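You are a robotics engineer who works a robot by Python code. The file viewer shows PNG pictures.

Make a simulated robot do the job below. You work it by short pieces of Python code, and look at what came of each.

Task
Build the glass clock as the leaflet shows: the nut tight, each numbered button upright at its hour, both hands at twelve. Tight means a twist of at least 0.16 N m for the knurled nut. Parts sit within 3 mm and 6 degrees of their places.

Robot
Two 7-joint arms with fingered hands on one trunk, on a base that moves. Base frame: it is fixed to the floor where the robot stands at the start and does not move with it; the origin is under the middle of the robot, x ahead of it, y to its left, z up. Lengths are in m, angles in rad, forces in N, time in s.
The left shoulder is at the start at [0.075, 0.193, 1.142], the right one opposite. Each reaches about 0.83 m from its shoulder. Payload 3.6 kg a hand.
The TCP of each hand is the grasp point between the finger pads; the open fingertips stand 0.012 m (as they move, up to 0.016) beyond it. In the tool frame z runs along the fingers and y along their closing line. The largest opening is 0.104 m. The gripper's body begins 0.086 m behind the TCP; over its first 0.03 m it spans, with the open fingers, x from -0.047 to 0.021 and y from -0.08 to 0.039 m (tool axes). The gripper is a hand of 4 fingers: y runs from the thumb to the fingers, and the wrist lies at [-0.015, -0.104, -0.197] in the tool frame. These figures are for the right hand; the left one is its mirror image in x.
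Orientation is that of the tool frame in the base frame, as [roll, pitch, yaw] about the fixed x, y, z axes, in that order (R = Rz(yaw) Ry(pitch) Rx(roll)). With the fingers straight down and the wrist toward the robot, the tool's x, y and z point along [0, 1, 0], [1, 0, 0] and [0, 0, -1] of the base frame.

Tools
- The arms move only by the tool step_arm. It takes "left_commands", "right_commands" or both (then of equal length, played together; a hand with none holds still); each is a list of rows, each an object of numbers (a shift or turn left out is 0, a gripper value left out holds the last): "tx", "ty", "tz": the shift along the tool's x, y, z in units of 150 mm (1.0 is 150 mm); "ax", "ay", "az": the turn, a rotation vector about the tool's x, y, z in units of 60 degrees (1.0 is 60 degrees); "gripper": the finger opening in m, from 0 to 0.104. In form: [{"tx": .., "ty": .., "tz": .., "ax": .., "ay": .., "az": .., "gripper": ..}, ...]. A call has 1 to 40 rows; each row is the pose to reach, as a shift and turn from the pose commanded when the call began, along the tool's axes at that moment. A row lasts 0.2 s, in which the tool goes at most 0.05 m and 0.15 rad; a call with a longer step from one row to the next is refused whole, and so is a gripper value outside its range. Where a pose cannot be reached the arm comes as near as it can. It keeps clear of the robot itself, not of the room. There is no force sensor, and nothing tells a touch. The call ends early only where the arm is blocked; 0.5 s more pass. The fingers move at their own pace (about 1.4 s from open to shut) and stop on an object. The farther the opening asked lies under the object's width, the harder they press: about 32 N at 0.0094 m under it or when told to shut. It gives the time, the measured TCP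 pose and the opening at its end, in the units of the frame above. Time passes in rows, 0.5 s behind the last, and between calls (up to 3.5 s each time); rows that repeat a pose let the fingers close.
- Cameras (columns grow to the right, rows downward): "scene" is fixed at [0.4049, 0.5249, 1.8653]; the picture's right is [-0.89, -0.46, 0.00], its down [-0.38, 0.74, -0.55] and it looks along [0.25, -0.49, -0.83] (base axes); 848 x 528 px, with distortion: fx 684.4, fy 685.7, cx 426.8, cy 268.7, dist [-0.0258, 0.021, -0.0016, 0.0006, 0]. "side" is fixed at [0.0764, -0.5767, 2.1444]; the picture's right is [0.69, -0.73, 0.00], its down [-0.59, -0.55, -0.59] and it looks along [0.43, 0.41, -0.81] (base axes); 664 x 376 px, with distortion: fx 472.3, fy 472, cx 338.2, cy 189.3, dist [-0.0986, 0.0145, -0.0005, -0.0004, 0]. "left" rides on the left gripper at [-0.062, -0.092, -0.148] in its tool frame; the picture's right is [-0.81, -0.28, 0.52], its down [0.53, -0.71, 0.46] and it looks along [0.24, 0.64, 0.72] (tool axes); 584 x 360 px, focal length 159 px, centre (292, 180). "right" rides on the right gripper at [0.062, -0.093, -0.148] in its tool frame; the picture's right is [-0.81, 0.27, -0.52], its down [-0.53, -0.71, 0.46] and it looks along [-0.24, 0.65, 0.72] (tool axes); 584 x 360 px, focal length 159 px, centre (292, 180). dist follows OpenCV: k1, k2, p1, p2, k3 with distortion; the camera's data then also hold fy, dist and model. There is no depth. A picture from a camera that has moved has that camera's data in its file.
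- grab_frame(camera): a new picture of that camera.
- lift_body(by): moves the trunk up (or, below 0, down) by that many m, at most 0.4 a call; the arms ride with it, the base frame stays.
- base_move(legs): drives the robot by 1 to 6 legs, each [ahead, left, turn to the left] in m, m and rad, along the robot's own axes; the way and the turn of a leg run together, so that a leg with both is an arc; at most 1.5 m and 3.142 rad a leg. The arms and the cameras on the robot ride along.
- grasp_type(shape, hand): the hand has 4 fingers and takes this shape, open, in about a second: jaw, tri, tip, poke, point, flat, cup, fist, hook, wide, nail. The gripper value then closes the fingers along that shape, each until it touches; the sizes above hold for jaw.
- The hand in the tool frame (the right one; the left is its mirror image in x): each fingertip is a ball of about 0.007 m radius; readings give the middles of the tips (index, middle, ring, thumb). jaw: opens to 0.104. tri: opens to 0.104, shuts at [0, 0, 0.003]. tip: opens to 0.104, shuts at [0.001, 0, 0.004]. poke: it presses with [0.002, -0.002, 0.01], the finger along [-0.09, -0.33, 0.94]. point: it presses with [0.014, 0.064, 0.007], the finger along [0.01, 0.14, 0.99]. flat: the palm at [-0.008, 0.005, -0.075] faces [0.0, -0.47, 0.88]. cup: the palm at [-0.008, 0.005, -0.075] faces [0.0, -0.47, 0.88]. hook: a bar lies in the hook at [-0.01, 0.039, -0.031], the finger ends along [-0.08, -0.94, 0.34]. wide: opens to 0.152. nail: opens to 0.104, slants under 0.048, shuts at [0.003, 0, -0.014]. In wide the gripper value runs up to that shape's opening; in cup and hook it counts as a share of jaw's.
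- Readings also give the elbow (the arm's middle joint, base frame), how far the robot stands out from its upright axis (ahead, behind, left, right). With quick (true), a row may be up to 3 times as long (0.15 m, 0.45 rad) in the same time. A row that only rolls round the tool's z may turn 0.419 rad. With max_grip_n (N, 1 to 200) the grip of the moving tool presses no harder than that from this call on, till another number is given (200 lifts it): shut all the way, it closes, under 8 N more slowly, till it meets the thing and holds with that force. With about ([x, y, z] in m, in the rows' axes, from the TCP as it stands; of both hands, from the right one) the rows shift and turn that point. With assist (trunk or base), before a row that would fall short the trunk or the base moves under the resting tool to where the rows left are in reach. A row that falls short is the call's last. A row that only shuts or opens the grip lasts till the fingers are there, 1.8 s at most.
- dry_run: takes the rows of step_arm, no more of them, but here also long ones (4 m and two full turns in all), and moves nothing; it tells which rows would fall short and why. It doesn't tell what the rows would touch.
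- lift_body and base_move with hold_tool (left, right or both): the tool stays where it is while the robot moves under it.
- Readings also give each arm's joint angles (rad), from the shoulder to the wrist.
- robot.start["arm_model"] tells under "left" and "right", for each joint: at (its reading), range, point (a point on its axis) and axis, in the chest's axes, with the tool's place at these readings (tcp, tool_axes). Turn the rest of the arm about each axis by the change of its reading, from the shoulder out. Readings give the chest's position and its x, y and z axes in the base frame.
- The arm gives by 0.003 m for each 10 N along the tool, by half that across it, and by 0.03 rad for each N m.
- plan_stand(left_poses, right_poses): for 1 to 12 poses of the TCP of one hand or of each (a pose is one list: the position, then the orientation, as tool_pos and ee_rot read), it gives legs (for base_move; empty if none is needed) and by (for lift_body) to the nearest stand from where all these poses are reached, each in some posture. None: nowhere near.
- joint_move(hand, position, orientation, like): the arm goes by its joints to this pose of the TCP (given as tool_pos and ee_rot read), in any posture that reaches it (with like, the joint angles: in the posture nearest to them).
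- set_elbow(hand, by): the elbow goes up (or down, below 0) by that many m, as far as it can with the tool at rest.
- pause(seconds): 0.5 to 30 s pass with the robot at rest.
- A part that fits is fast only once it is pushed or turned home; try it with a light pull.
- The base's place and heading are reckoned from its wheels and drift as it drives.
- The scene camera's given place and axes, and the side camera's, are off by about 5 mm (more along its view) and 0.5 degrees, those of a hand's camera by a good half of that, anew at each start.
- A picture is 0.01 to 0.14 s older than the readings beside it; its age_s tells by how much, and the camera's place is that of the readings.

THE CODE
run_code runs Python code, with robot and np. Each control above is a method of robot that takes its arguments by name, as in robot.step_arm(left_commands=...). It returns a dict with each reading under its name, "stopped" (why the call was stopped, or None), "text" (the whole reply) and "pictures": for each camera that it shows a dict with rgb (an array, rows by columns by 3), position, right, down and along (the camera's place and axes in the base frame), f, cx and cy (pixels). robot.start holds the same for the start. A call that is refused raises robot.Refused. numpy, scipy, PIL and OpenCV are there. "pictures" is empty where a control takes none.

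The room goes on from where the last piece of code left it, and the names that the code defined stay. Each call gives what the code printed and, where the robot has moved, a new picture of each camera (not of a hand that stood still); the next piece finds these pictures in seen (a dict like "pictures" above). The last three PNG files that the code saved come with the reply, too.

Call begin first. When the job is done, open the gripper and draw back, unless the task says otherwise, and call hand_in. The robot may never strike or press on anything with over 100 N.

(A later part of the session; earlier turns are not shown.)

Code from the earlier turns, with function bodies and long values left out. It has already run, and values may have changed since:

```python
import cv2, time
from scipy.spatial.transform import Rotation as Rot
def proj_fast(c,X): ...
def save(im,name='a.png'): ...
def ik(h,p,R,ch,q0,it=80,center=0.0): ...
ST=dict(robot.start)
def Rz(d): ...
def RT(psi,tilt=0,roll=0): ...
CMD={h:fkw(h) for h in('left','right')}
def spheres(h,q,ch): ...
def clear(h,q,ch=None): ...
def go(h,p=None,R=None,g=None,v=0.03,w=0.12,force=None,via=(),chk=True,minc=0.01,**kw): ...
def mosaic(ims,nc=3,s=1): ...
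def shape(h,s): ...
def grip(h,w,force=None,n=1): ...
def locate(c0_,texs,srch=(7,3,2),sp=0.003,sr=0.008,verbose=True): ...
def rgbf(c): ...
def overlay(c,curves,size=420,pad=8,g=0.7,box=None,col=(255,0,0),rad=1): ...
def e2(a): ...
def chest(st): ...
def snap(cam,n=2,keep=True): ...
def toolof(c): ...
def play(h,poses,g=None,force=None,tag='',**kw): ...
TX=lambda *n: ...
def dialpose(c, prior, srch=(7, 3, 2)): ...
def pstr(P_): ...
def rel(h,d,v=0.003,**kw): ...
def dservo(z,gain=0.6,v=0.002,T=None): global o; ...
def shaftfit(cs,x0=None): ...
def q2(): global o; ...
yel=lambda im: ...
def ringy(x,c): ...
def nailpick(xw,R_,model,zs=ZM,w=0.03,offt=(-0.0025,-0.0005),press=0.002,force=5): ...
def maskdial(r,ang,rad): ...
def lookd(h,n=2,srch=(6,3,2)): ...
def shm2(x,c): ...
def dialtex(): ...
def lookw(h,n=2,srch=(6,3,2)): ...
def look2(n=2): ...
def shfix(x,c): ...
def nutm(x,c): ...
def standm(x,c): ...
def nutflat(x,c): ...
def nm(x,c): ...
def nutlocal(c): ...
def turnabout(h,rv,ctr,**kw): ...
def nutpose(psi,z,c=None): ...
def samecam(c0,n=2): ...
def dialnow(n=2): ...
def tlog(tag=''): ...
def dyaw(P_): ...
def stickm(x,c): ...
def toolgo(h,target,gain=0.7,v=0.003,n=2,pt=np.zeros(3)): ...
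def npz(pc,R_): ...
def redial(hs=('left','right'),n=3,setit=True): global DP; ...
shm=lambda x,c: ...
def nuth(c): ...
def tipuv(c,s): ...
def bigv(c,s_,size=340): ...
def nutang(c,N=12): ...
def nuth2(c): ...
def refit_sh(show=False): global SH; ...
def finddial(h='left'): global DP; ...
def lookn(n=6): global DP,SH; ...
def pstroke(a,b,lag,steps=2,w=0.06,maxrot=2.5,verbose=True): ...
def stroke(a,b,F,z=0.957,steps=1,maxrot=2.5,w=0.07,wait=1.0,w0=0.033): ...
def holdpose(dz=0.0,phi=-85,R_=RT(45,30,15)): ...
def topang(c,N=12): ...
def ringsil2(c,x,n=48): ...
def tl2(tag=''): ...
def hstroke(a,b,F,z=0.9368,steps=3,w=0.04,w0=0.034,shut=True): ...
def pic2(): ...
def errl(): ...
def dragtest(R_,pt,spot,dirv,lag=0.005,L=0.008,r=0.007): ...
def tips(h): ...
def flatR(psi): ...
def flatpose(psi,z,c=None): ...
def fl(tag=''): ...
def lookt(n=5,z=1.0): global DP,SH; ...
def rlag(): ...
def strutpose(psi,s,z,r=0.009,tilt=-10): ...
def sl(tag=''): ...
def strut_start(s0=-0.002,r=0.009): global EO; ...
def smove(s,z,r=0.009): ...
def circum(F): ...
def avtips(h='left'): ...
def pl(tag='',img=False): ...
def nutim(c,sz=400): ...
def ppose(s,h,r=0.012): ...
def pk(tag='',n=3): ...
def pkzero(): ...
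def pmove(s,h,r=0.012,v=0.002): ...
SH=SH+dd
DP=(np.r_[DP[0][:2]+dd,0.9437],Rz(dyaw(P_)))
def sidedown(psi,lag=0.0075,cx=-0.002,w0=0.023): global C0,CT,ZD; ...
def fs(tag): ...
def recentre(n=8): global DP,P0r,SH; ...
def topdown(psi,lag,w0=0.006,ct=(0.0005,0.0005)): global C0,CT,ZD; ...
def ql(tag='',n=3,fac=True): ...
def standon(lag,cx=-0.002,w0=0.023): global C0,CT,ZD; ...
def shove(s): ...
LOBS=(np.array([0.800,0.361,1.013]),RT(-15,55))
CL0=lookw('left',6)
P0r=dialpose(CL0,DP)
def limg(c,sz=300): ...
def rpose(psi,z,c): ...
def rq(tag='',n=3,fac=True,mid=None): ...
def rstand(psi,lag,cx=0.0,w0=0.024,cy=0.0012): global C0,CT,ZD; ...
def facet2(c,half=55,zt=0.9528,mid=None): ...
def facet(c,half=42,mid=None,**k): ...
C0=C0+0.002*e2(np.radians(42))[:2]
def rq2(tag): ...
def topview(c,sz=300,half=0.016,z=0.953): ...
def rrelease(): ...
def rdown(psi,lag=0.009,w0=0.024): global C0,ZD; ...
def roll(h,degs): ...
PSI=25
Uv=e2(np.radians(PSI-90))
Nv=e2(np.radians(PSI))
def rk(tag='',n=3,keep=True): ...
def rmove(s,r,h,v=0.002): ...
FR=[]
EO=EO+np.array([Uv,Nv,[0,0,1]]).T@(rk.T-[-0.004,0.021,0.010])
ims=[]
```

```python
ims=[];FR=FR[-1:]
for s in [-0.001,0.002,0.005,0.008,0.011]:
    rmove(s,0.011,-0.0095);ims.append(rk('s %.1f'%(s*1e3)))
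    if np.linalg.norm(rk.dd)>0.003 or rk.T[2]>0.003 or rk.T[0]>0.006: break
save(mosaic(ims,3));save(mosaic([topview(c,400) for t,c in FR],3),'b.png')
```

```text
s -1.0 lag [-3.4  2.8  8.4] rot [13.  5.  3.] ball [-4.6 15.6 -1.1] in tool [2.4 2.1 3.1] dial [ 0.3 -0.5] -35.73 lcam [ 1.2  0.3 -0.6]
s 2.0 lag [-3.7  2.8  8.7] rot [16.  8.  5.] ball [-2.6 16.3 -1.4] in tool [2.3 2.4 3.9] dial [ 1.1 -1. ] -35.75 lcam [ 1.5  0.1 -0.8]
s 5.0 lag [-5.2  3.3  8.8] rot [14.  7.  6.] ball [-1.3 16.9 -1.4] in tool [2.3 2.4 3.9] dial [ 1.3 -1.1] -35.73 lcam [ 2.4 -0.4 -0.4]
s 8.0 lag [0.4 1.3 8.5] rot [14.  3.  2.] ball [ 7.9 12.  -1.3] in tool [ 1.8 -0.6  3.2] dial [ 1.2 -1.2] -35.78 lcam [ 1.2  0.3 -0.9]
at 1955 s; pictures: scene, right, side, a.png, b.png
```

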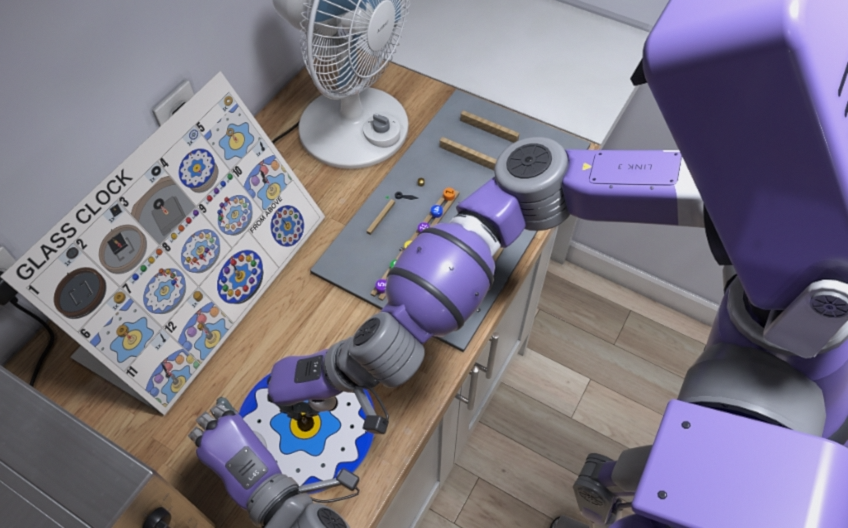

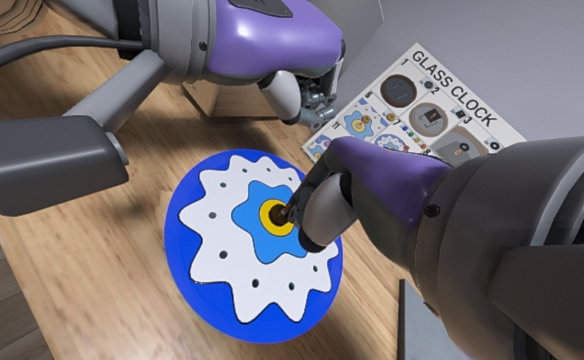

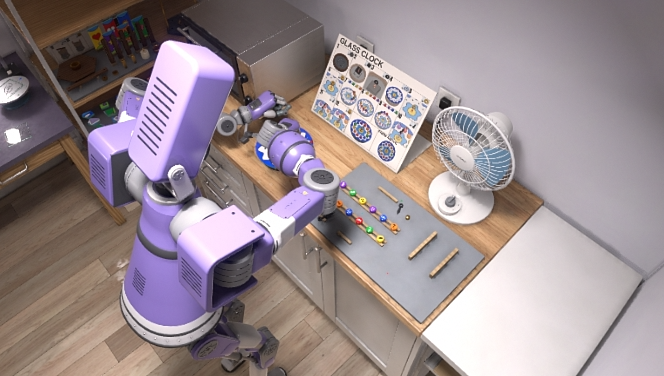

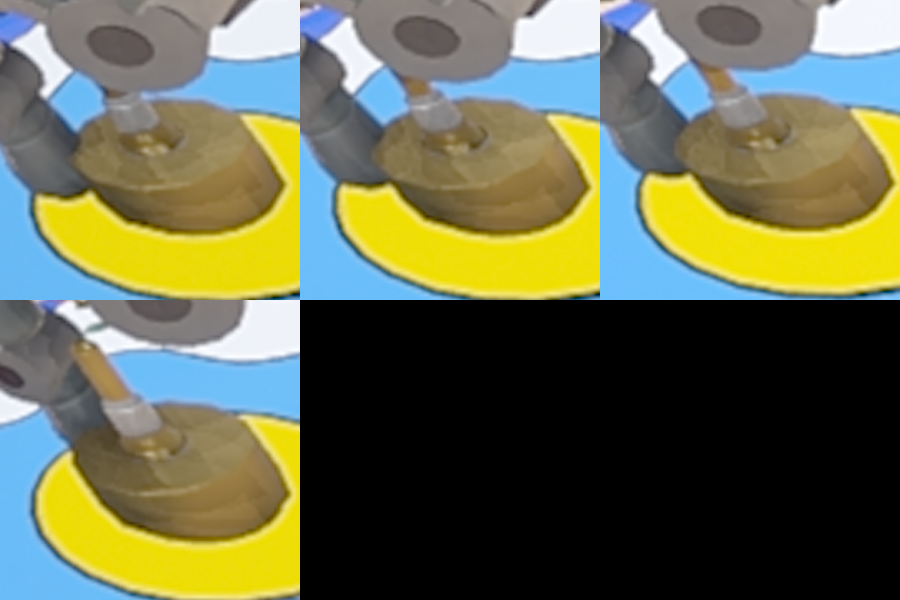

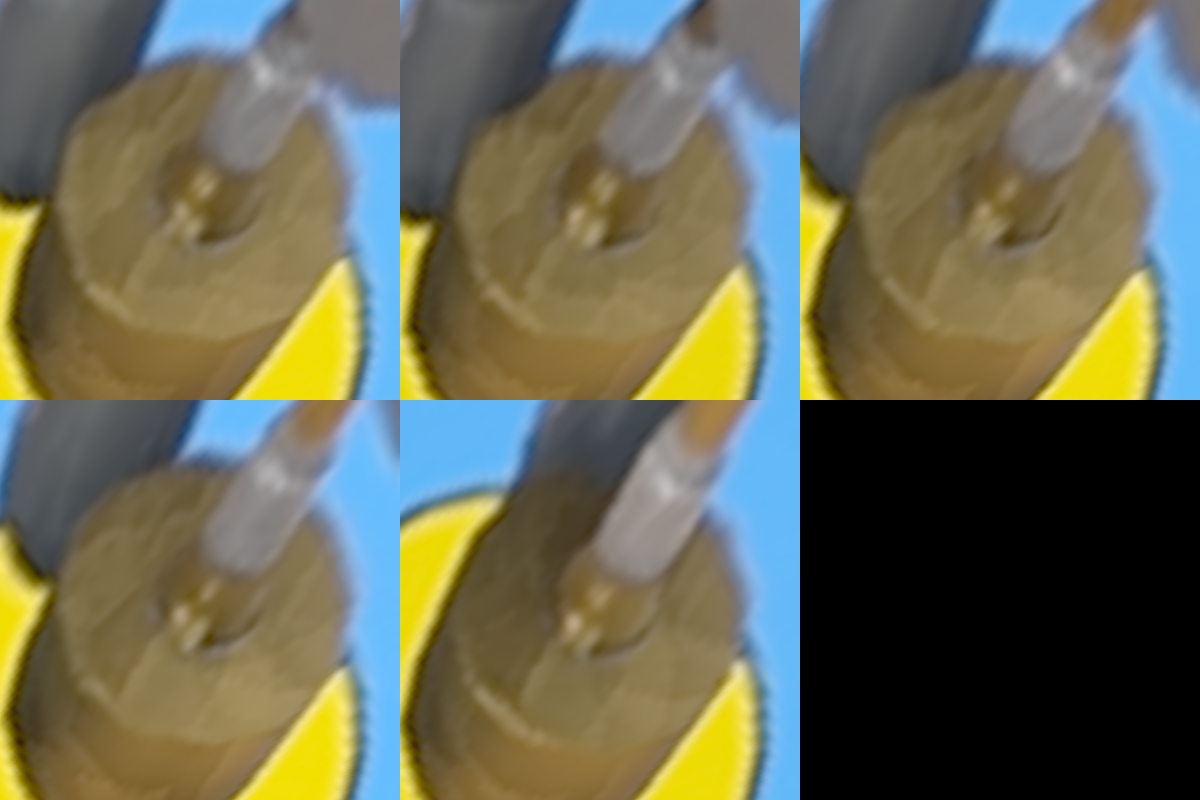

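```python
rel('right',0.004*Nv,v=0.002);rel('right',[0,0,0.014],v=0.002);ims=[rk('up')]
go('right',np.r_[SH+[0.0,-0.01],1.02],RT(35,4),via=[(np.r_[CMD['right'][0][:2],1.0],None)],v=0.008,chk=False)
def lread(n=8):
    global SH,DP,P0r
    c=samecam(CL0,n);P_=dialpose(c,DP);dd=P_[0][:2]-P0r[0][:2];SH=SH+dd;DP=(np.r_[DP[0][:2]+dd,0.9437],Rz(dyaw(P_)));P0r=P_
    r=nutang(c);f=facet2(c,55);t=topang(c);print('moved',(dd*1e3).round(1),'yaw',round(dyaw(P_),2),'bottom rel',round((r[0][0][1]-dyaw(P_))%30,1),r[0][0][0],'far edge',f['rel'],f['amp'],'top',t[0],round((t[1]-dyaw(P_))%30,1));return c
t=topang(CL0);print('before top',t[0],round((t[1]-dyaw(P0r))%30,1));tv0=topview(CL0,500)
cA=lread();lread()
save(mosaic([tv0,topview(cA,500)],2))
```

```text
up lag [ 0.2  0.2 -0.7] rot [ 1. -1.  0.] ball [ 7.3 16.6  3.7] in tool [2.2 1.1 3.2] dial [ 1.2 -1.2] -35.66 lcam [ 1.2 -1.  -0.7]
before top 0.123 11.3
moved [ 0.  -2.1] yaw -35.57 bottom rel 7.2 0.087 far edge 25.5 0.114 top 0.084 5.7
moved [-0.2 -0.1] yaw -35.45 bottom rel 7.2 0.078 far edge 24.3 0.092 top 0.083 5.7
at 1965 s; pictures: scene, right, side, a.png
```

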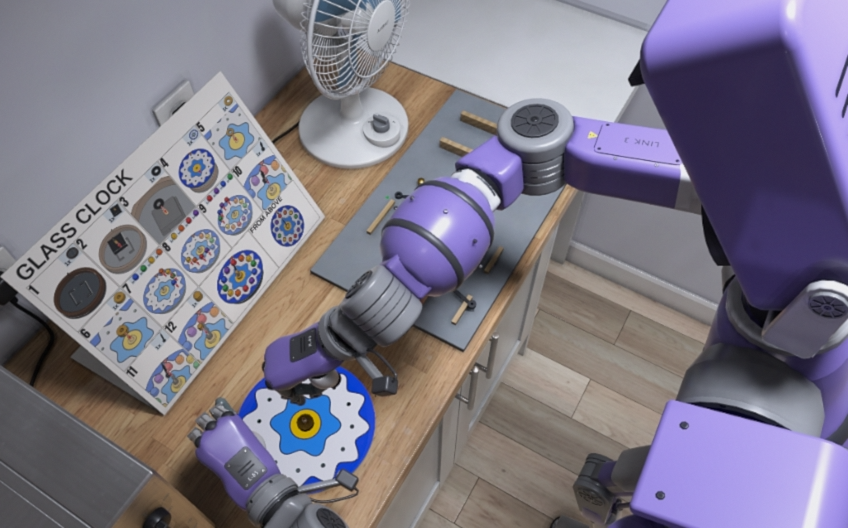

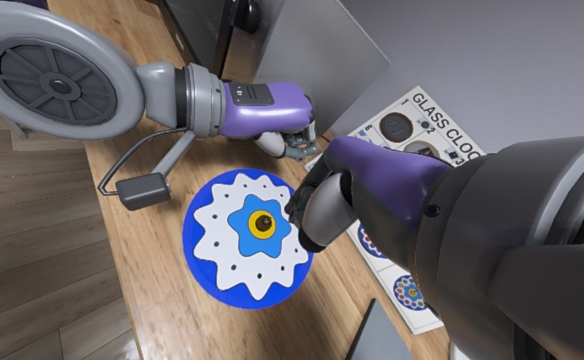

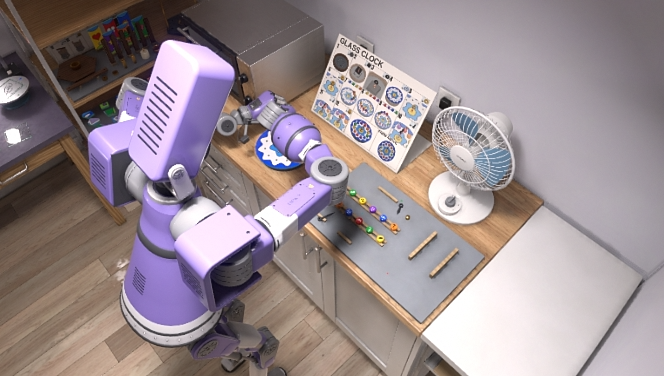

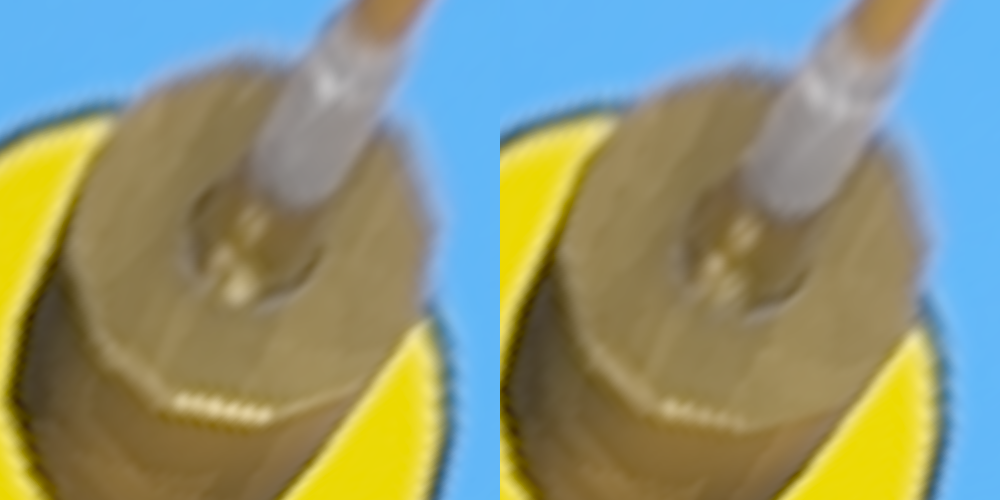

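```python
def dragstroke(s0=-0.005,rc=0.0105,hd=-0.0105,ss=(-0.002,0.0005,0.003,0.005,0.007,0.009,0.011)):
    global EO,FR
    FR=[];Mt=np.array([Uv,Nv,[0,0,1]]).T
    rmove(s0,0.021,0.028,0.006);rk.d0=None;rk('free',keep=False);EO=EO+Mt@(rk.T-[s0,0.021,0.028])
    rmove(s0,0.021,0.010,0.003);rk.d0=None;rk('free',keep=False);EO=EO+Mt@(rk.T-[s0,0.021,0.010])
    rmove(s0,0.0195,0.002);rk.d0=None;rk('free')
    rmove(s0,0.0195,hd);ims=[rk('down')]
    rmove(s0,rc,hd);ims.append(rk('pull'))
    for s in ss:
        rmove(s,rc,hd);ims.append(rk('s %.1f'%(s*1e3)))
        if np.linalg.norm(rk.dd)>0.003 or rk.T[2]>0.003 or rk.T[0]>0.005: break
    rel('right',0.006*Nv,v=0.002);rel('right',[0,0,0.015],v=0.002);rk('up')
    go('right',np.r_[SH+[0.0,-0.01],1.02],RT(35,4),via=[(np.r_[CMD['right'][0][:2],1.0],None)],v=0.008,chk=False)
    return ims
TL=0
ims=dragstroke();cB=lread()
save(mosaic(ims,3));save(mosaic([topview(cA,500),topview(cB,500)],2),'b.png')
```

```text
free lag [0. 0. 0.] rot [0. 0. 0.] ball [-4.  22.  26.5] in tool [2.2 1.1 3.2] dial [0. 0.] -35.47 lcam [0. 0. 0.]
free lag [0. 0. 0.] rot [0. 0. 0.] ball [-5.  20.9 11.9] in tool [2.2 1.1 3.2] dial [0. 0.] -35.48 lcam [0. 0. 0.]
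free lag [0. 0. 0.] rot [0. 0. 0.] ball [-4.8 19.7  0.6] in tool [2.2 1.1 3.2] dial [0. 0.] -35.44 lcam [0. 0. 0.]
down lag [ 0.3  1.7 10.5] rot [12.  3.  0.] ball [-4.8 20.3 -1.3] in tool [ 2.5 -0.1  3.2] dial [0. 0.] -35.8 lcam [-0.3  1.8 -0.1]
pull lag [-1.   2.1 10.9] rot [16.  5.  1.] ball [-6.2 11.9 -0.8] in tool [ 2.5 -0.1  3.2] dial [ 0.  -0.2] -35.38 lcam [ 0.1  0.3 -0.7]
s -2.0 lag [-3.   2.3 10.8] rot [15.  7.  3.] ball [-5.1 13.4 -0.7] in tool [2.1 0.7 3. ] dial [ 0.4 -0.7] -35.51 lcam [ 1.1 -0.6 -0.9]
s 0.5 lag [-1.2  2.9 11.1] rot [15.  5.  2.] ball [-1.8 14.2 -0.2] in tool [2.6 0.1 2.7] dial [ 0.9 -1.6] -35.48 lcam [ 1.1 -0.6 -0.9]
s 3.0 lag [-2.1  2.1 11.1] rot [15.  6.  3.] ball [ 0.2 14.3 -0.4] in tool [1.8 0.6 3.2] dial [ 1.2 -1.9] -35.56 lcam [ 1.7 -1.2 -0.9]
s 5.0 lag [ 1.2  2.2 10.7] rot [14.  3.  1.] ball [ 5.3 15.2 -1. ] in tool [1.8 0.6 3.2] dial [ 1.5 -2.7] -35.82 lcam [ 0.9 -1.1 -0.9]
up lag [-0.9  0.   0.9] rot [ 1. -1. -0.] ball [ 3.7 17.5  3.8] in tool [ 2.  -0.6  3.3] dial [ 0.8 -2.4] -36.05 lcam [ 1.  -1.7 -1.1]
moved [-0.8 -1.5] yaw -36.01 bottom rel 17.6 0.064 far edge 19.9 0.349 top 0.137 16.7
at 2024 s; pictures: scene, side, a.png, b.png
```

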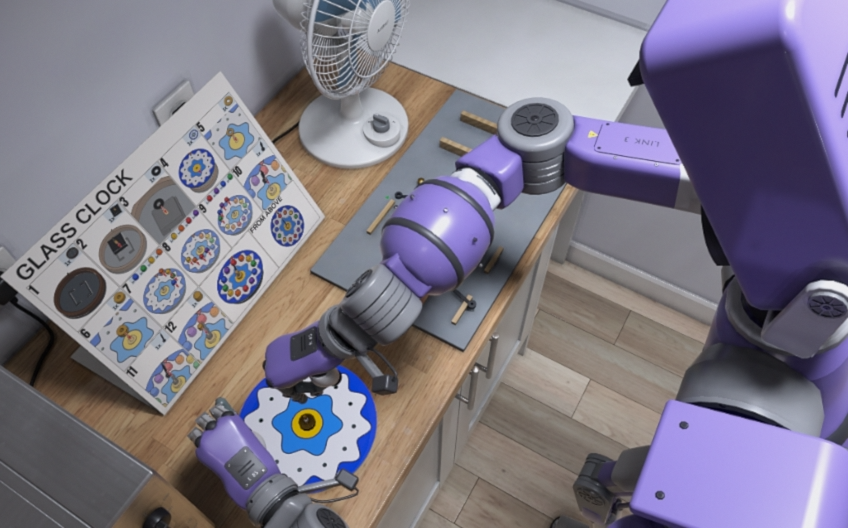

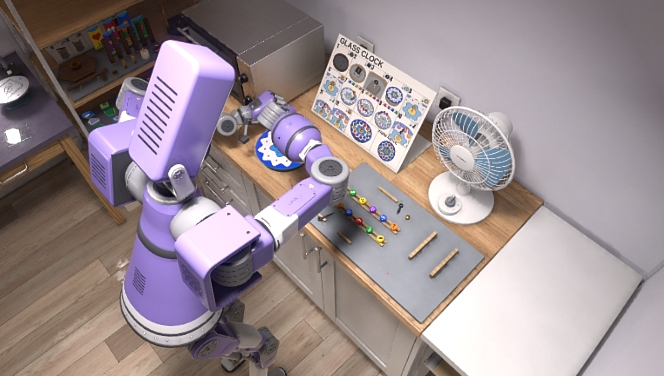

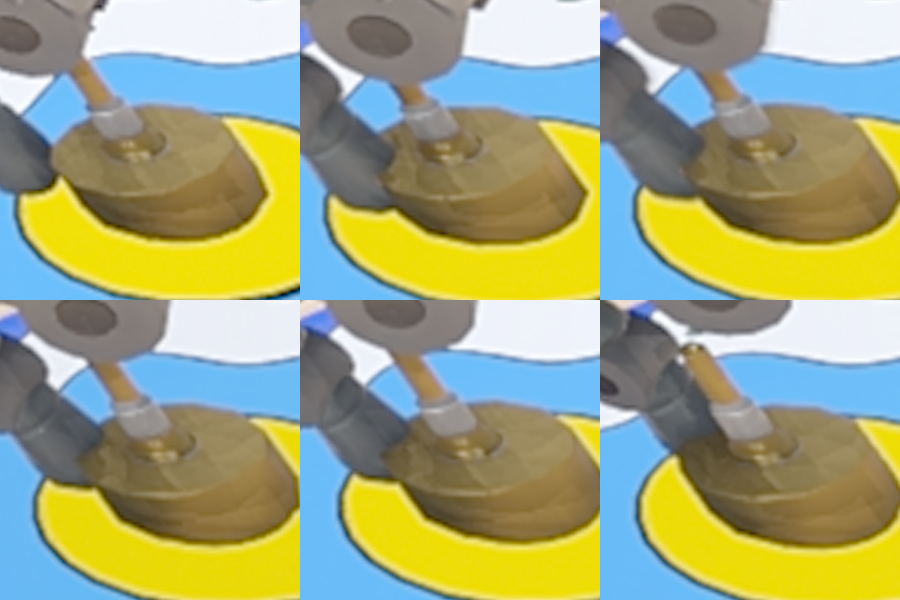

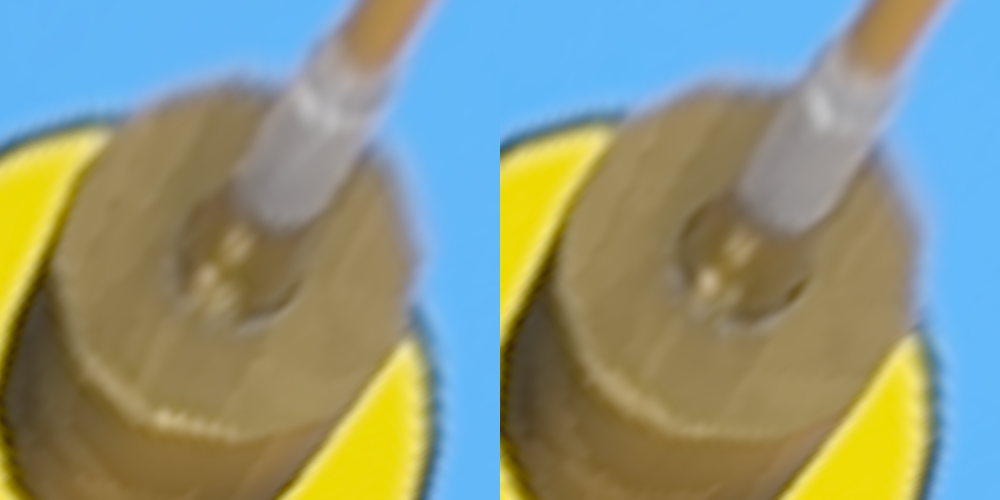

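```python
def nearphase(c,a_lo=95,a_hi=215,z=0.953):
    Pd=dialpose(c,DP);old=DP
    globals()['DP']=(np.r_[DP[0][:2]+Pd[0][:2]-P0r[0][:2],0.9437],DP[1]);t=topang(c);globals()['DP']=old
    return t[0],round((t[1]-dyaw(Pd))%30,1)
for t,c in FR: print(t,nearphase(c))
def polar(c,z=0.953):
    Pd=dialpose(c,DP);ctr=SH+(Pd[0][:2]-P0r[0][:2]);ph=np.radians(np.arange(90,330,0.25));rs=np.linspace(0.004,0.0135,95)
    X=np.stack([ctr[0]+np.outer(rs,np.cos(ph)),ctr[1]+np.outer(rs,np.sin(ph)),np.full((len(rs),len(ph)),z+Pd[0][2]-P0r[0][2])],-1)
    uv=proj_fast(c,X.reshape(-1,3)).reshape(len(rs),len(ph),2).astype(np.float32);im=cv2.remap(rgbf(c),uv[...,0],uv[...,1],cv2.INTER_CUBIC)
    return np.clip((im-35)*3,0,255).astype(np.uint8)
save(np.vstack([polar(c) for t,c in FR]))
save(mosaic([topview(c,400) for t,c in FR],3),'b.png')
```

```text
free (0.103, np.float64(7.7))
down (0.082, np.float64(8.4))
pull (0.064, np.float64(14.3))
s -2.0 (0.094, np.float64(1.7))
s 0.5 (0.127, np.float64(26.0))
s 3.0 (0.103, np.float64(25.1))
s 5.0 (0.082, np.float64(12.3))
up (0.144, np.float64(16.3))
at 2024 s; pictures: a.png, b.png
```

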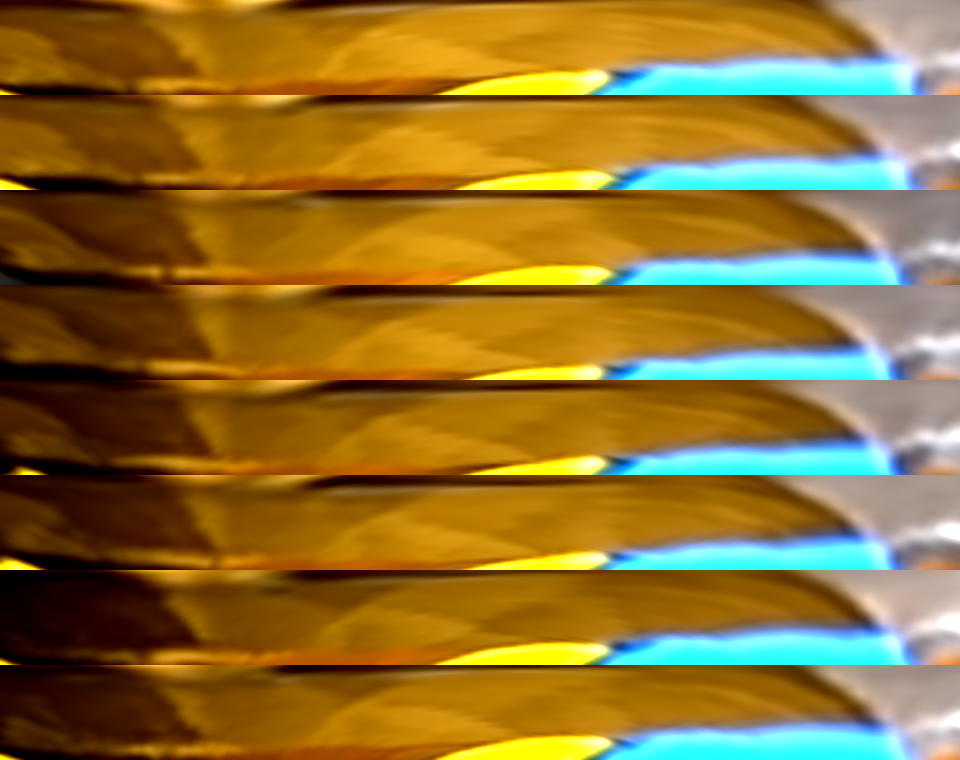

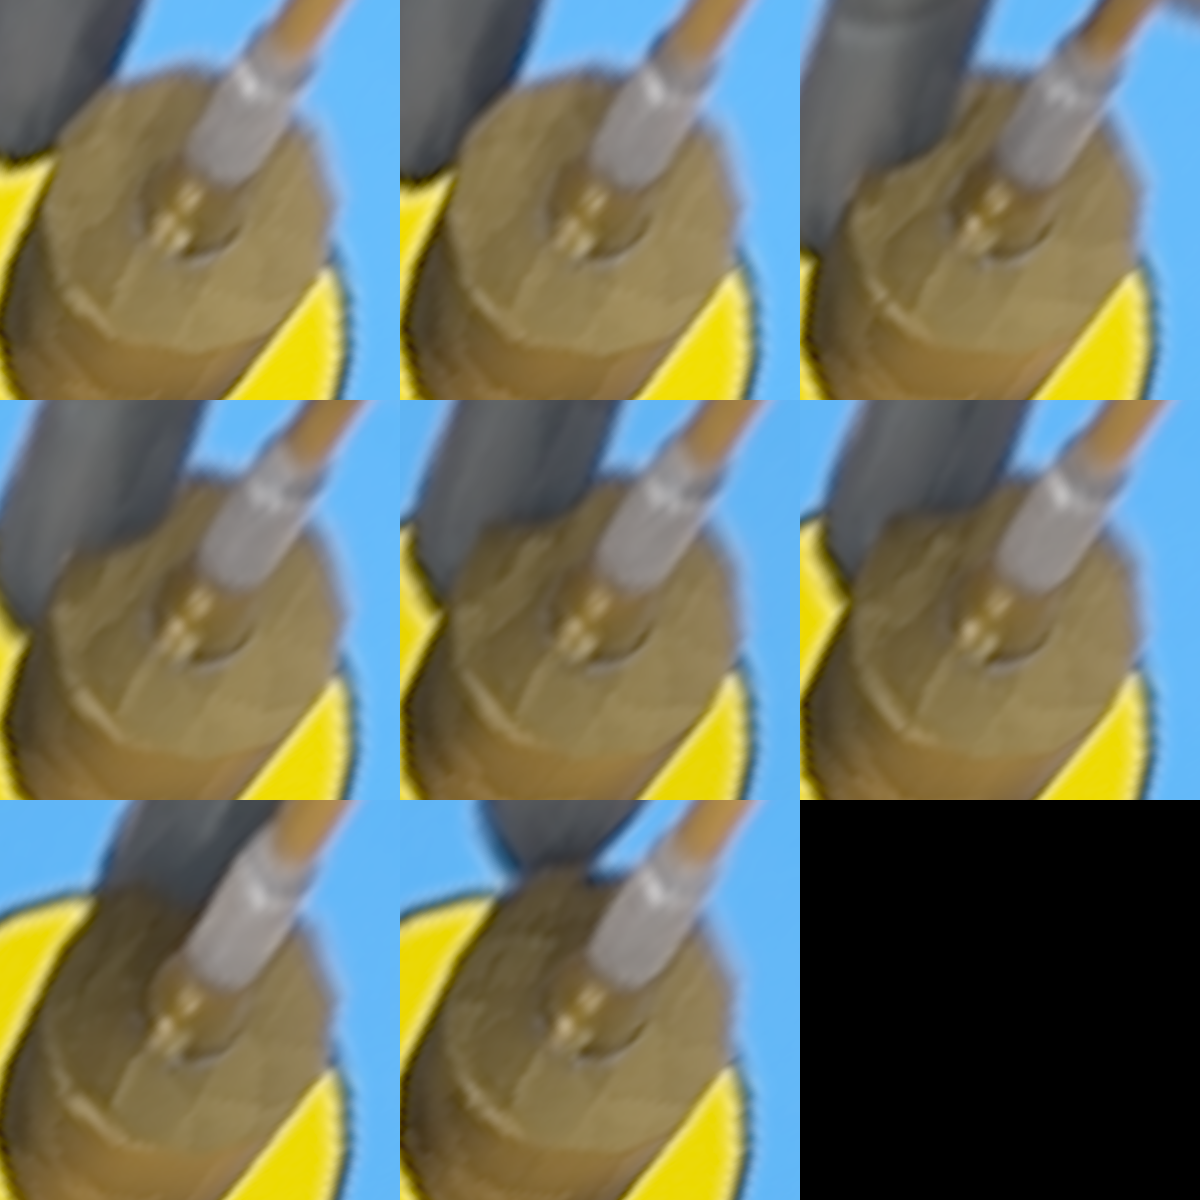

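```python
def report():
    out=[(t,nearphase(c)[1]) for t,c in FR];print([(t,float(a)) for t,a in out])
ims=dragstroke(s0=-0.002,rc=0.0105,hd=-0.012,ss=(0.0005,0.003,0.005,0.007,0.009));report();pp=np.vstack([polar(c) for t,c in FR]);cB=lread()
save(mosaic(ims,3));save(pp,'b.png')
```

```text
free lag [0. 0. 0.] rot [0. 0. 0.] ball [-2.4 19.9 26. ] in tool [ 2.  -0.6  3.3] dial [0. 0.] -35.78 lcam [0. 0. 0.]
free lag [0. 0. 0.] rot [0. 0. 0.] ball [-1.7 20.7 10.9] in tool [ 2.  -0.6  3.3] dial [0. 0.] -35.89 lcam [0. 0. 0.]
free lag [0. 0. 0.] rot [0. 0. 0.] ball [-2.1 20.5  2.7] in tool [ 2.  -0.6  3.3] dial [0. 0.] -35.85 lcam [0. 0. 0.]
down lag [ 0.1  1.1 10.5] rot [10.  4. -0.] ball [-3.3 19.6  0.5] in tool [ 3.3 -2.6  1.9] dial [-0.1 -0. ] -35.79 lcam [-0.1  1.   0.1]
pull lag [-1.   4.7 11. ] rot [19.  7. -2.] ball [-3.3 20.9 -0.8] in tool [2.3 4.  3.6] dial [-0.2  0. ] -36.08 lcam [ 0.2  1.3 -0.3]
s 0.5 lag [-3.4  4.4 10.9] rot [20.  9.  0.] ball [-3.2 20.6 -0.8] in tool [2.3 4.  3.6] dial [-0.2  0. ] -36.01 lcam [ 0.6  0.9 -0.3]
s 3.0 lag [-6.8  3.2 10.2] rot [16. 14.  4.] ball [-4.8 17.1 -1.1] in tool [2.1 0.9 3.1] dial [ 0.7 -0.8] -36.17 lcam [ 2.3  0.4 -1. ]
s 5.0 lag [-2.5  3.5 10.5] rot [17.  9.  0.] ball [ 1.3 17.4 -0.6] in tool [2.1 0.9 3.1] dial [ 0.8 -0.9] -35.81 lcam [ 1.1 -0.  -0.5]
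s 7.0 lag [-0.   3.6 10.2] rot [15.  6. -0.] ball [ 6.3 15.5 -0.9] in tool [ 1.8 -1.3  3.1] dial [ 0.8 -1. ] -35.99 lcam [ 0.7 -0.1 -0.8]
up lag [-0.3 -0.1 -0.1] rot [ 1. -1. -1.] ball [ 5.  19.   3.5] in tool [ 2.9 -0.1  3.3] dial [ 0.6 -1.1] -35.67 lcam [ 0.9 -1.4 -0.8]
[('free', 17.6), ('down', 17.5), ('pull', 16.8), ('s 0.5', 16.3), ('s 3.0', 12.1), ('s 5.0', 15.2), ('s 7.0', 17.5), ('up', 13.9)]
moved [-0.8 -1. ] yaw -35.93 bottom rel 13.7 0.058 far edge 17.0 0.249 top 0.119 14.0
at 2048 s; pictures: scene, side, a.png, b.png
```

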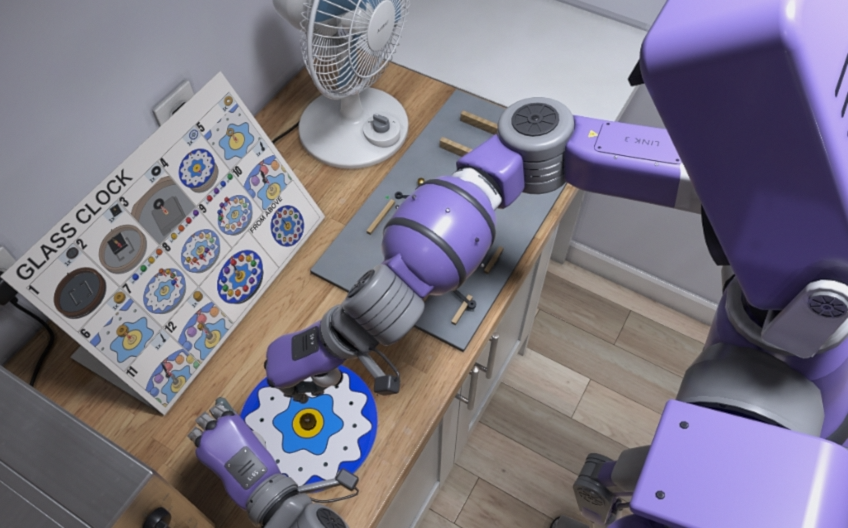

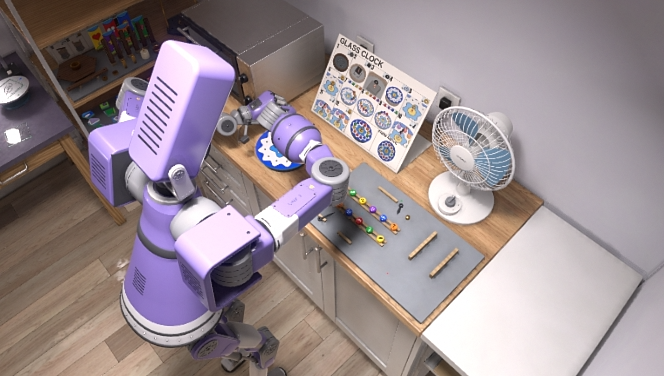

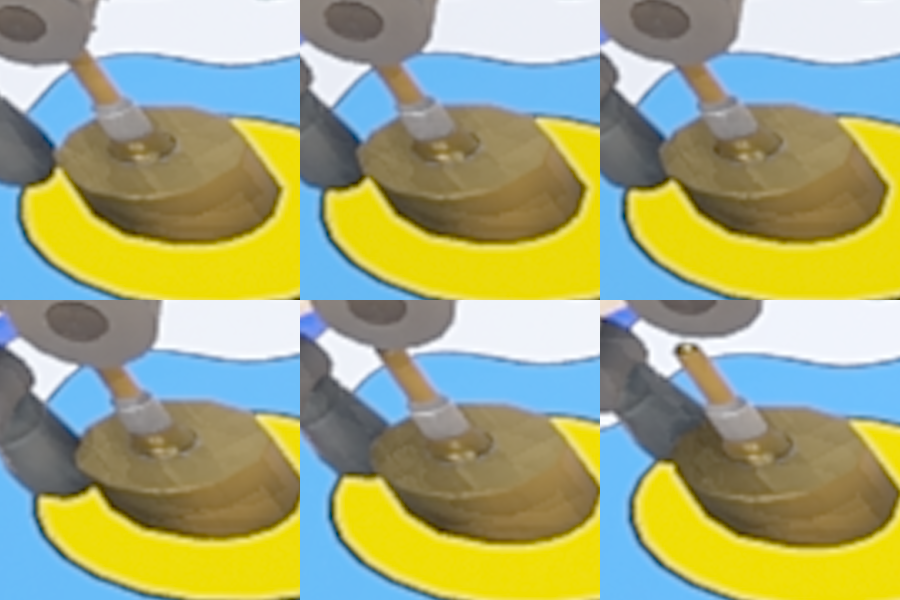

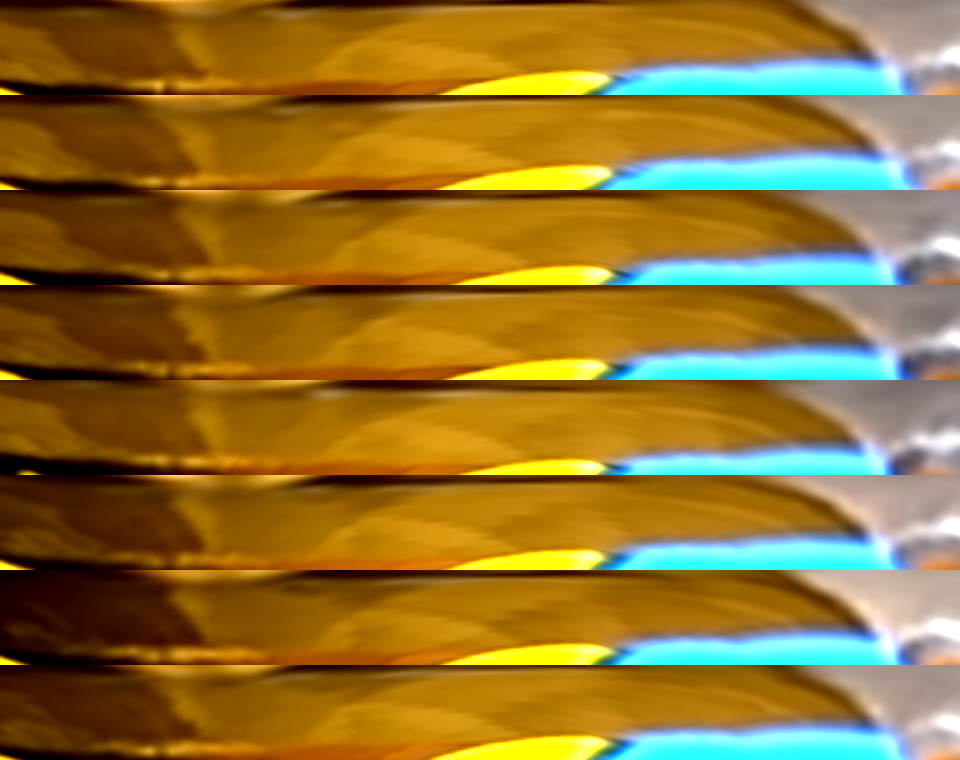

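```python
go('right',np.r_[SH+[0.01,-0.04],1.04],RT(30,4),v=0.015,chk=False)
PKL=np.array([-0.002,-0.002,0.010])
def lhold(dz=0.0,phi=122,r=0.074,R_=RT(-18,28,-10)):
    cp=np.r_[DP[0][:2]+r*e2(np.radians(phi))[:2],0.9437+dz];return cp-R_@PKL,R_
print('holes',[(round(dyaw(DP))-30*k)%360 for k in range(12)])
ch=chest(ST)
for phi,R_ in [(99,RT(-18,28,-10)),(129,RT(-18,28,-10)),(129,RT(-18,28,10)),(129,RT(-35,28,0)),(99,RT(-35,28,0)),(99,RT(-35,28,-15)),(129,RT(-35,25,-15))]:
    P_=lhold(0,phi,R_=R_);q,e,m=ik('left',*P_,ch,ST['left_joint angles'],center=0.05)
    qr,_,_=ik('right',*ppose(0,0,0.008),ch,ST['right_joint angles'],center=0.05);X,rr,n1=spheres('left',q,ch);Y,r2,n2=spheres('right',qr,ch)
    d=np.linalg.norm(X[:,None]-Y[None],axis=2)-rr[:,None]-r2[None];i,j=np.unravel_index(d.argmin(),d.shape)
    print(phi,round(e,4),round(m,2),clear('left',q,ch)[0],round(d.min(),3),n1[i],n2[j],'finger dir',(R_@[0.09,-0.33,0.94]).round(2))
```

```text
holes [324, 294, 264, 234, 204, 174, 144, 114, 84, 54, 24, 354]
99 0.0 0.52 (0.001, 'case/fing') 0.034 fing fing finger dir [ 0.12 -0.12 -0.99]
129 0.0 0.48 (0.001, 'case/fing') 0.035 fing palm finger dir [ 0.12 -0.12 -0.99]
129 0.0 0.29 (0.006, 'case/fing') 0.019 palm cam finger dir [ 0.21  0.2  -0.96]
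129 0.0 0.15 (0.004, 'case/fing') 0.023 fing palm finger dir [ 0.17 -0.01 -0.98]
99 0.0059 0.0 (0.004, 'case/fing') 0.021 fing fing finger dir [ 0.17 -0.01 -0.98]
99 0.0594 0.0 (0.004, 'case/fing') 0.008 fing fing finger dir [ 0.03 -0.21 -0.98]
129 0.0451 0.0 (0.002, 'case/fing') 0.011 fing palm finger dir [-0.01 -0.18 -0.98]
at 2049 s; pictures: scene, right, side
```

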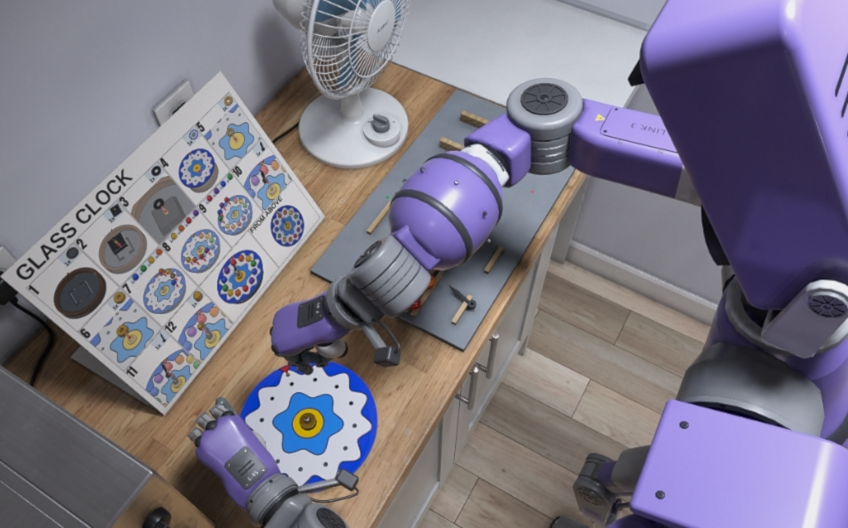

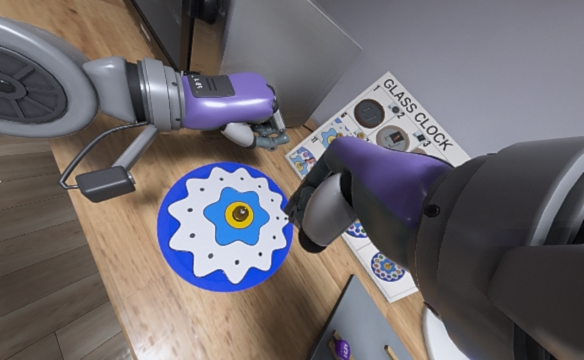

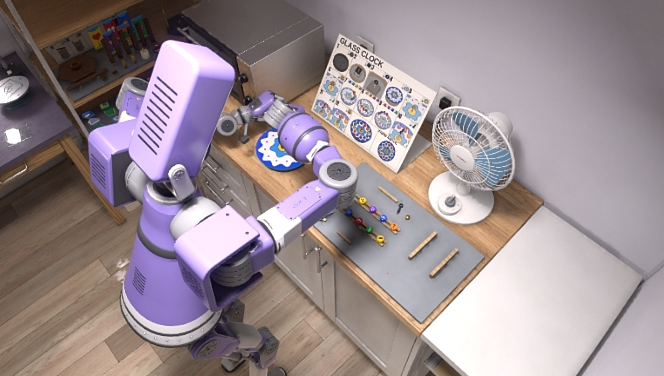

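```python
HP=lambda dz:lhold(dz,99,0.070)
go('left',*HP(0.045),via=[(LOBS[0]+[-0.03,0,0.03],RT(-16,45,-4))],v=0.015,minc=0.005)
shape('left','poke')
go('left',*HP(0.012),v=0.006,chk=False)
p,R=toolof(lookw('left',2));eL=p-CMD['left'][0];print(eL*1e3)
P_=HP(0.004);go('left',P_[0]-eL,P_[1],v=0.002,chk=False)
p,R=toolof(lookw('left',2));eL=p-CMD['left'][0];print(eL*1e3)
def llag():
    c=locate(snap('left',2),TX('leaf','counter'),srch=(8,3,2),sp=0.003,sr=0.01,verbose=False);p,R=toolof(c);e=p-CMD['left'][0]-eL;F_=avtips('left');T_=p+F_@R.T
    print('left lag',(e*1e3).round(1),'tips h',((T_[:,2]-0.9437)*1e3).round(1),'in tool',(F_[0]*1e3).round(1),pstr(dialpose(c,DP)));return e
for dz in [-0.004,-0.008,-0.011]:
    P_=HP(dz);go('left',P_[0]-eL,P_[1],v=0.002,chk=False);e=llag()
    if e[2]>0.0105: break
```

```text
[-1.0068 -0.2583  1.0376]
[-1.9868 -0.2024  0.2039]
left lag [ 1.1 -0.4  1.6] tips h [ 3.8 45.8 48.  42.2] in tool [-1.9  0.   3.9] [0.707  0.288  0.9433] yaw -35.86 tilt [-0.14  0.03]
left lag [ 0.8 -0.2  5.4] tips h [ 3.6 44.5 47.7 41.9] in tool [-1.9  0.   3.9] [0.707  0.2882 0.9434] yaw -35.85 tilt [-0.13 -0.02]
left lag [ 0.9 -0.3  8.3] tips h [ 3.6 44.4 47.7 41.9] in tool [-1.9  0.   3.9] [0.7069 0.2881 0.9434] yaw -35.91 tilt [-0.11 -0.02]
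at 2059 s; pictures: scene, left, side
```

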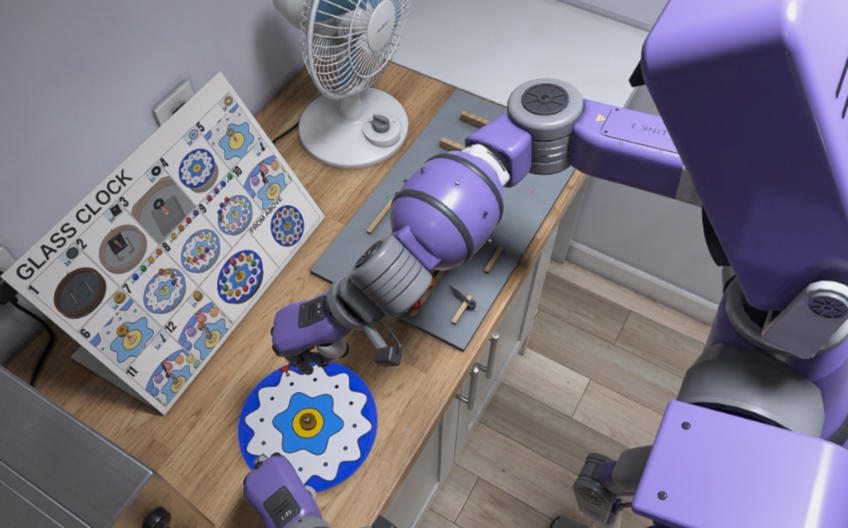

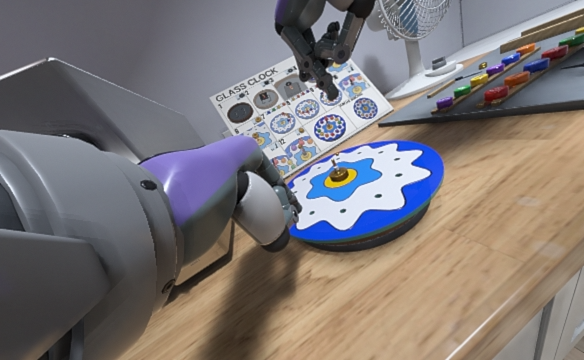

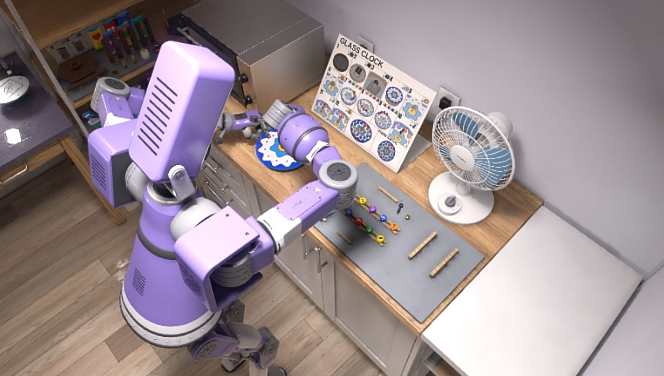

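```python
P_=HP(-0.013);go('left',P_[0]-eL,P_[1],v=0.002,chk=False);llag()
TL=3;PSI=25;Uv=e2(np.radians(PSI-90));Nv=e2(np.radians(PSI));MU=np.array([Uv,Nv,[0,0,1]])
def rk(tag='',n=3,quiet=False):
    c=locate(snap('right',n),TX('leaf','counter'),srch=(8,3,2),sp=0.003,sr=0.01,verbose=False);p,R=toolof(c);Pl=dialpose(c,DP);rk.c=c
    if rk.d0 is None: rk.d0=Pl[0].copy();rk.e0=p-CMD['right'][0]
    dd=Pl[0]-rk.d0;dd[2]=0;e=MU@(p-CMD['right'][0]-rk.e0)
    F_=avtips('right')[0];T_=MU@(p+R@F_-np.r_[SH,0.9525]-(Pl[0]-DP[0]));b=np.arctan2(T_[0],T_[1]);rad=np.array([np.sin(b),np.cos(b)]);tan=np.array([np.cos(b),-np.sin(b)])
    rk.e=e;rk.T=T_;rk.dd=dd;rk.b=np.degrees(b);rk.r=np.hypot(*T_[:2]);rk.rad=rad;rk.tan=tan;rk.ft=-e[:2]@tan;rk.fn=e[:2]@rad;rk.yaw=dyaw(Pl)
    if not quiet: print(tag,'lag',(e*1e3).round(1),'tang %.1f rad %.1f'%(rk.ft*1e3,rk.fn*1e3),'ball r %.1f beta %.0f h %.1f'%(rk.r*1e3,rk.b,T_[2]*1e3),'in tool',(F_*1e3).round(1),'dial',(MU@dd*1e3)[:2].round(1),round(dyaw(Pl),2))
def rstep(du,dn,dz=0.0,v=0.0015): rel('right',MU.T@[du,dn,dz],v=v)
def rin(s0=-0.004,r0=0.0205):
    global EO
    rmove(s0-0.002,r0+0.002,0.030,0.008);rk.d0=None;rk('free',quiet=True);EO=EO+MU.T@(rk.T-[s0-0.002,r0+0.002,0.030])
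    rmove(s0-0.002,r0+0.002,0.010,0.003);rk.d0=None;rk('free',quiet=True);EO=EO+MU.T@(rk.T-[s0-0.002,r0+0.002,0.010])
    rmove(s0,r0,0.002);rk.d0=None;rk('free')
    rstep(0,0,-(rk.T[2]+0.001)-0.0025);rk('down')
rin()
for k in range(5):
    rstep(0.0005,-0.0028);rk('pull')
    if rk.r<0.0145 or rk.fn>0.0036 or rk.T[2]>0.002: break
save(overlay(rk.c,[],600,box=[*proj_fast(rk.c,np.r_[SH,0.955][None])[0],70],g=0.5))
```

```text
left lag [ 0.8 -0.2 10.2] tips h [ 3.4 44.2 47.5 41.7] in tool [-1.9  0.   3.9] [0.707  0.2882 0.9434] yaw -35.88 tilt [-0.13  0.02]
free lag [0. 0. 0.] tang 0.0 rad 0.0 ball r 21.6 beta -9 h 2.9 in tool [2.1 0.  2.2] dial [0. 0.] -35.66
down lag [-0.1 -0.1  3.8] tang 0.1 rad -0.1 ball r 21.5 beta -9 h 0.3 in tool [2.1 0.  2.2] dial [-0. -0.] -35.68
pull lag [-0.7  2.3  3.8] tang 0.3 rad 2.3 ball r 21.1 beta -10 h 0.4 in tool [2.1 0.  2.2] dial [0.1 0. ] -35.76
pull lag [-2.   0.8  3.8] tang 1.7 rad 1.4 ball r 16.9 beta -16 h 0.4 in tool [2.1 0.  2.2] dial [0.4 0.3] -35.81
pull lag [-2.2  1.4  4. ] tang 1.7 rad 2.0 ball r 16.2 beta -18 h 0.3 in tool [2.4 1.4 2.7] dial [0.7 0.4] -36.82
pull lag [-1.9  2.1  4.2] tang 1.1 rad 2.6 ball r 14.3 beta -18 h 0.5 in tool [2.4 1.4 2.7] dial [1.  0.1] -36.94
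at 2078 s; pictures: scene, right, side, a.png
```

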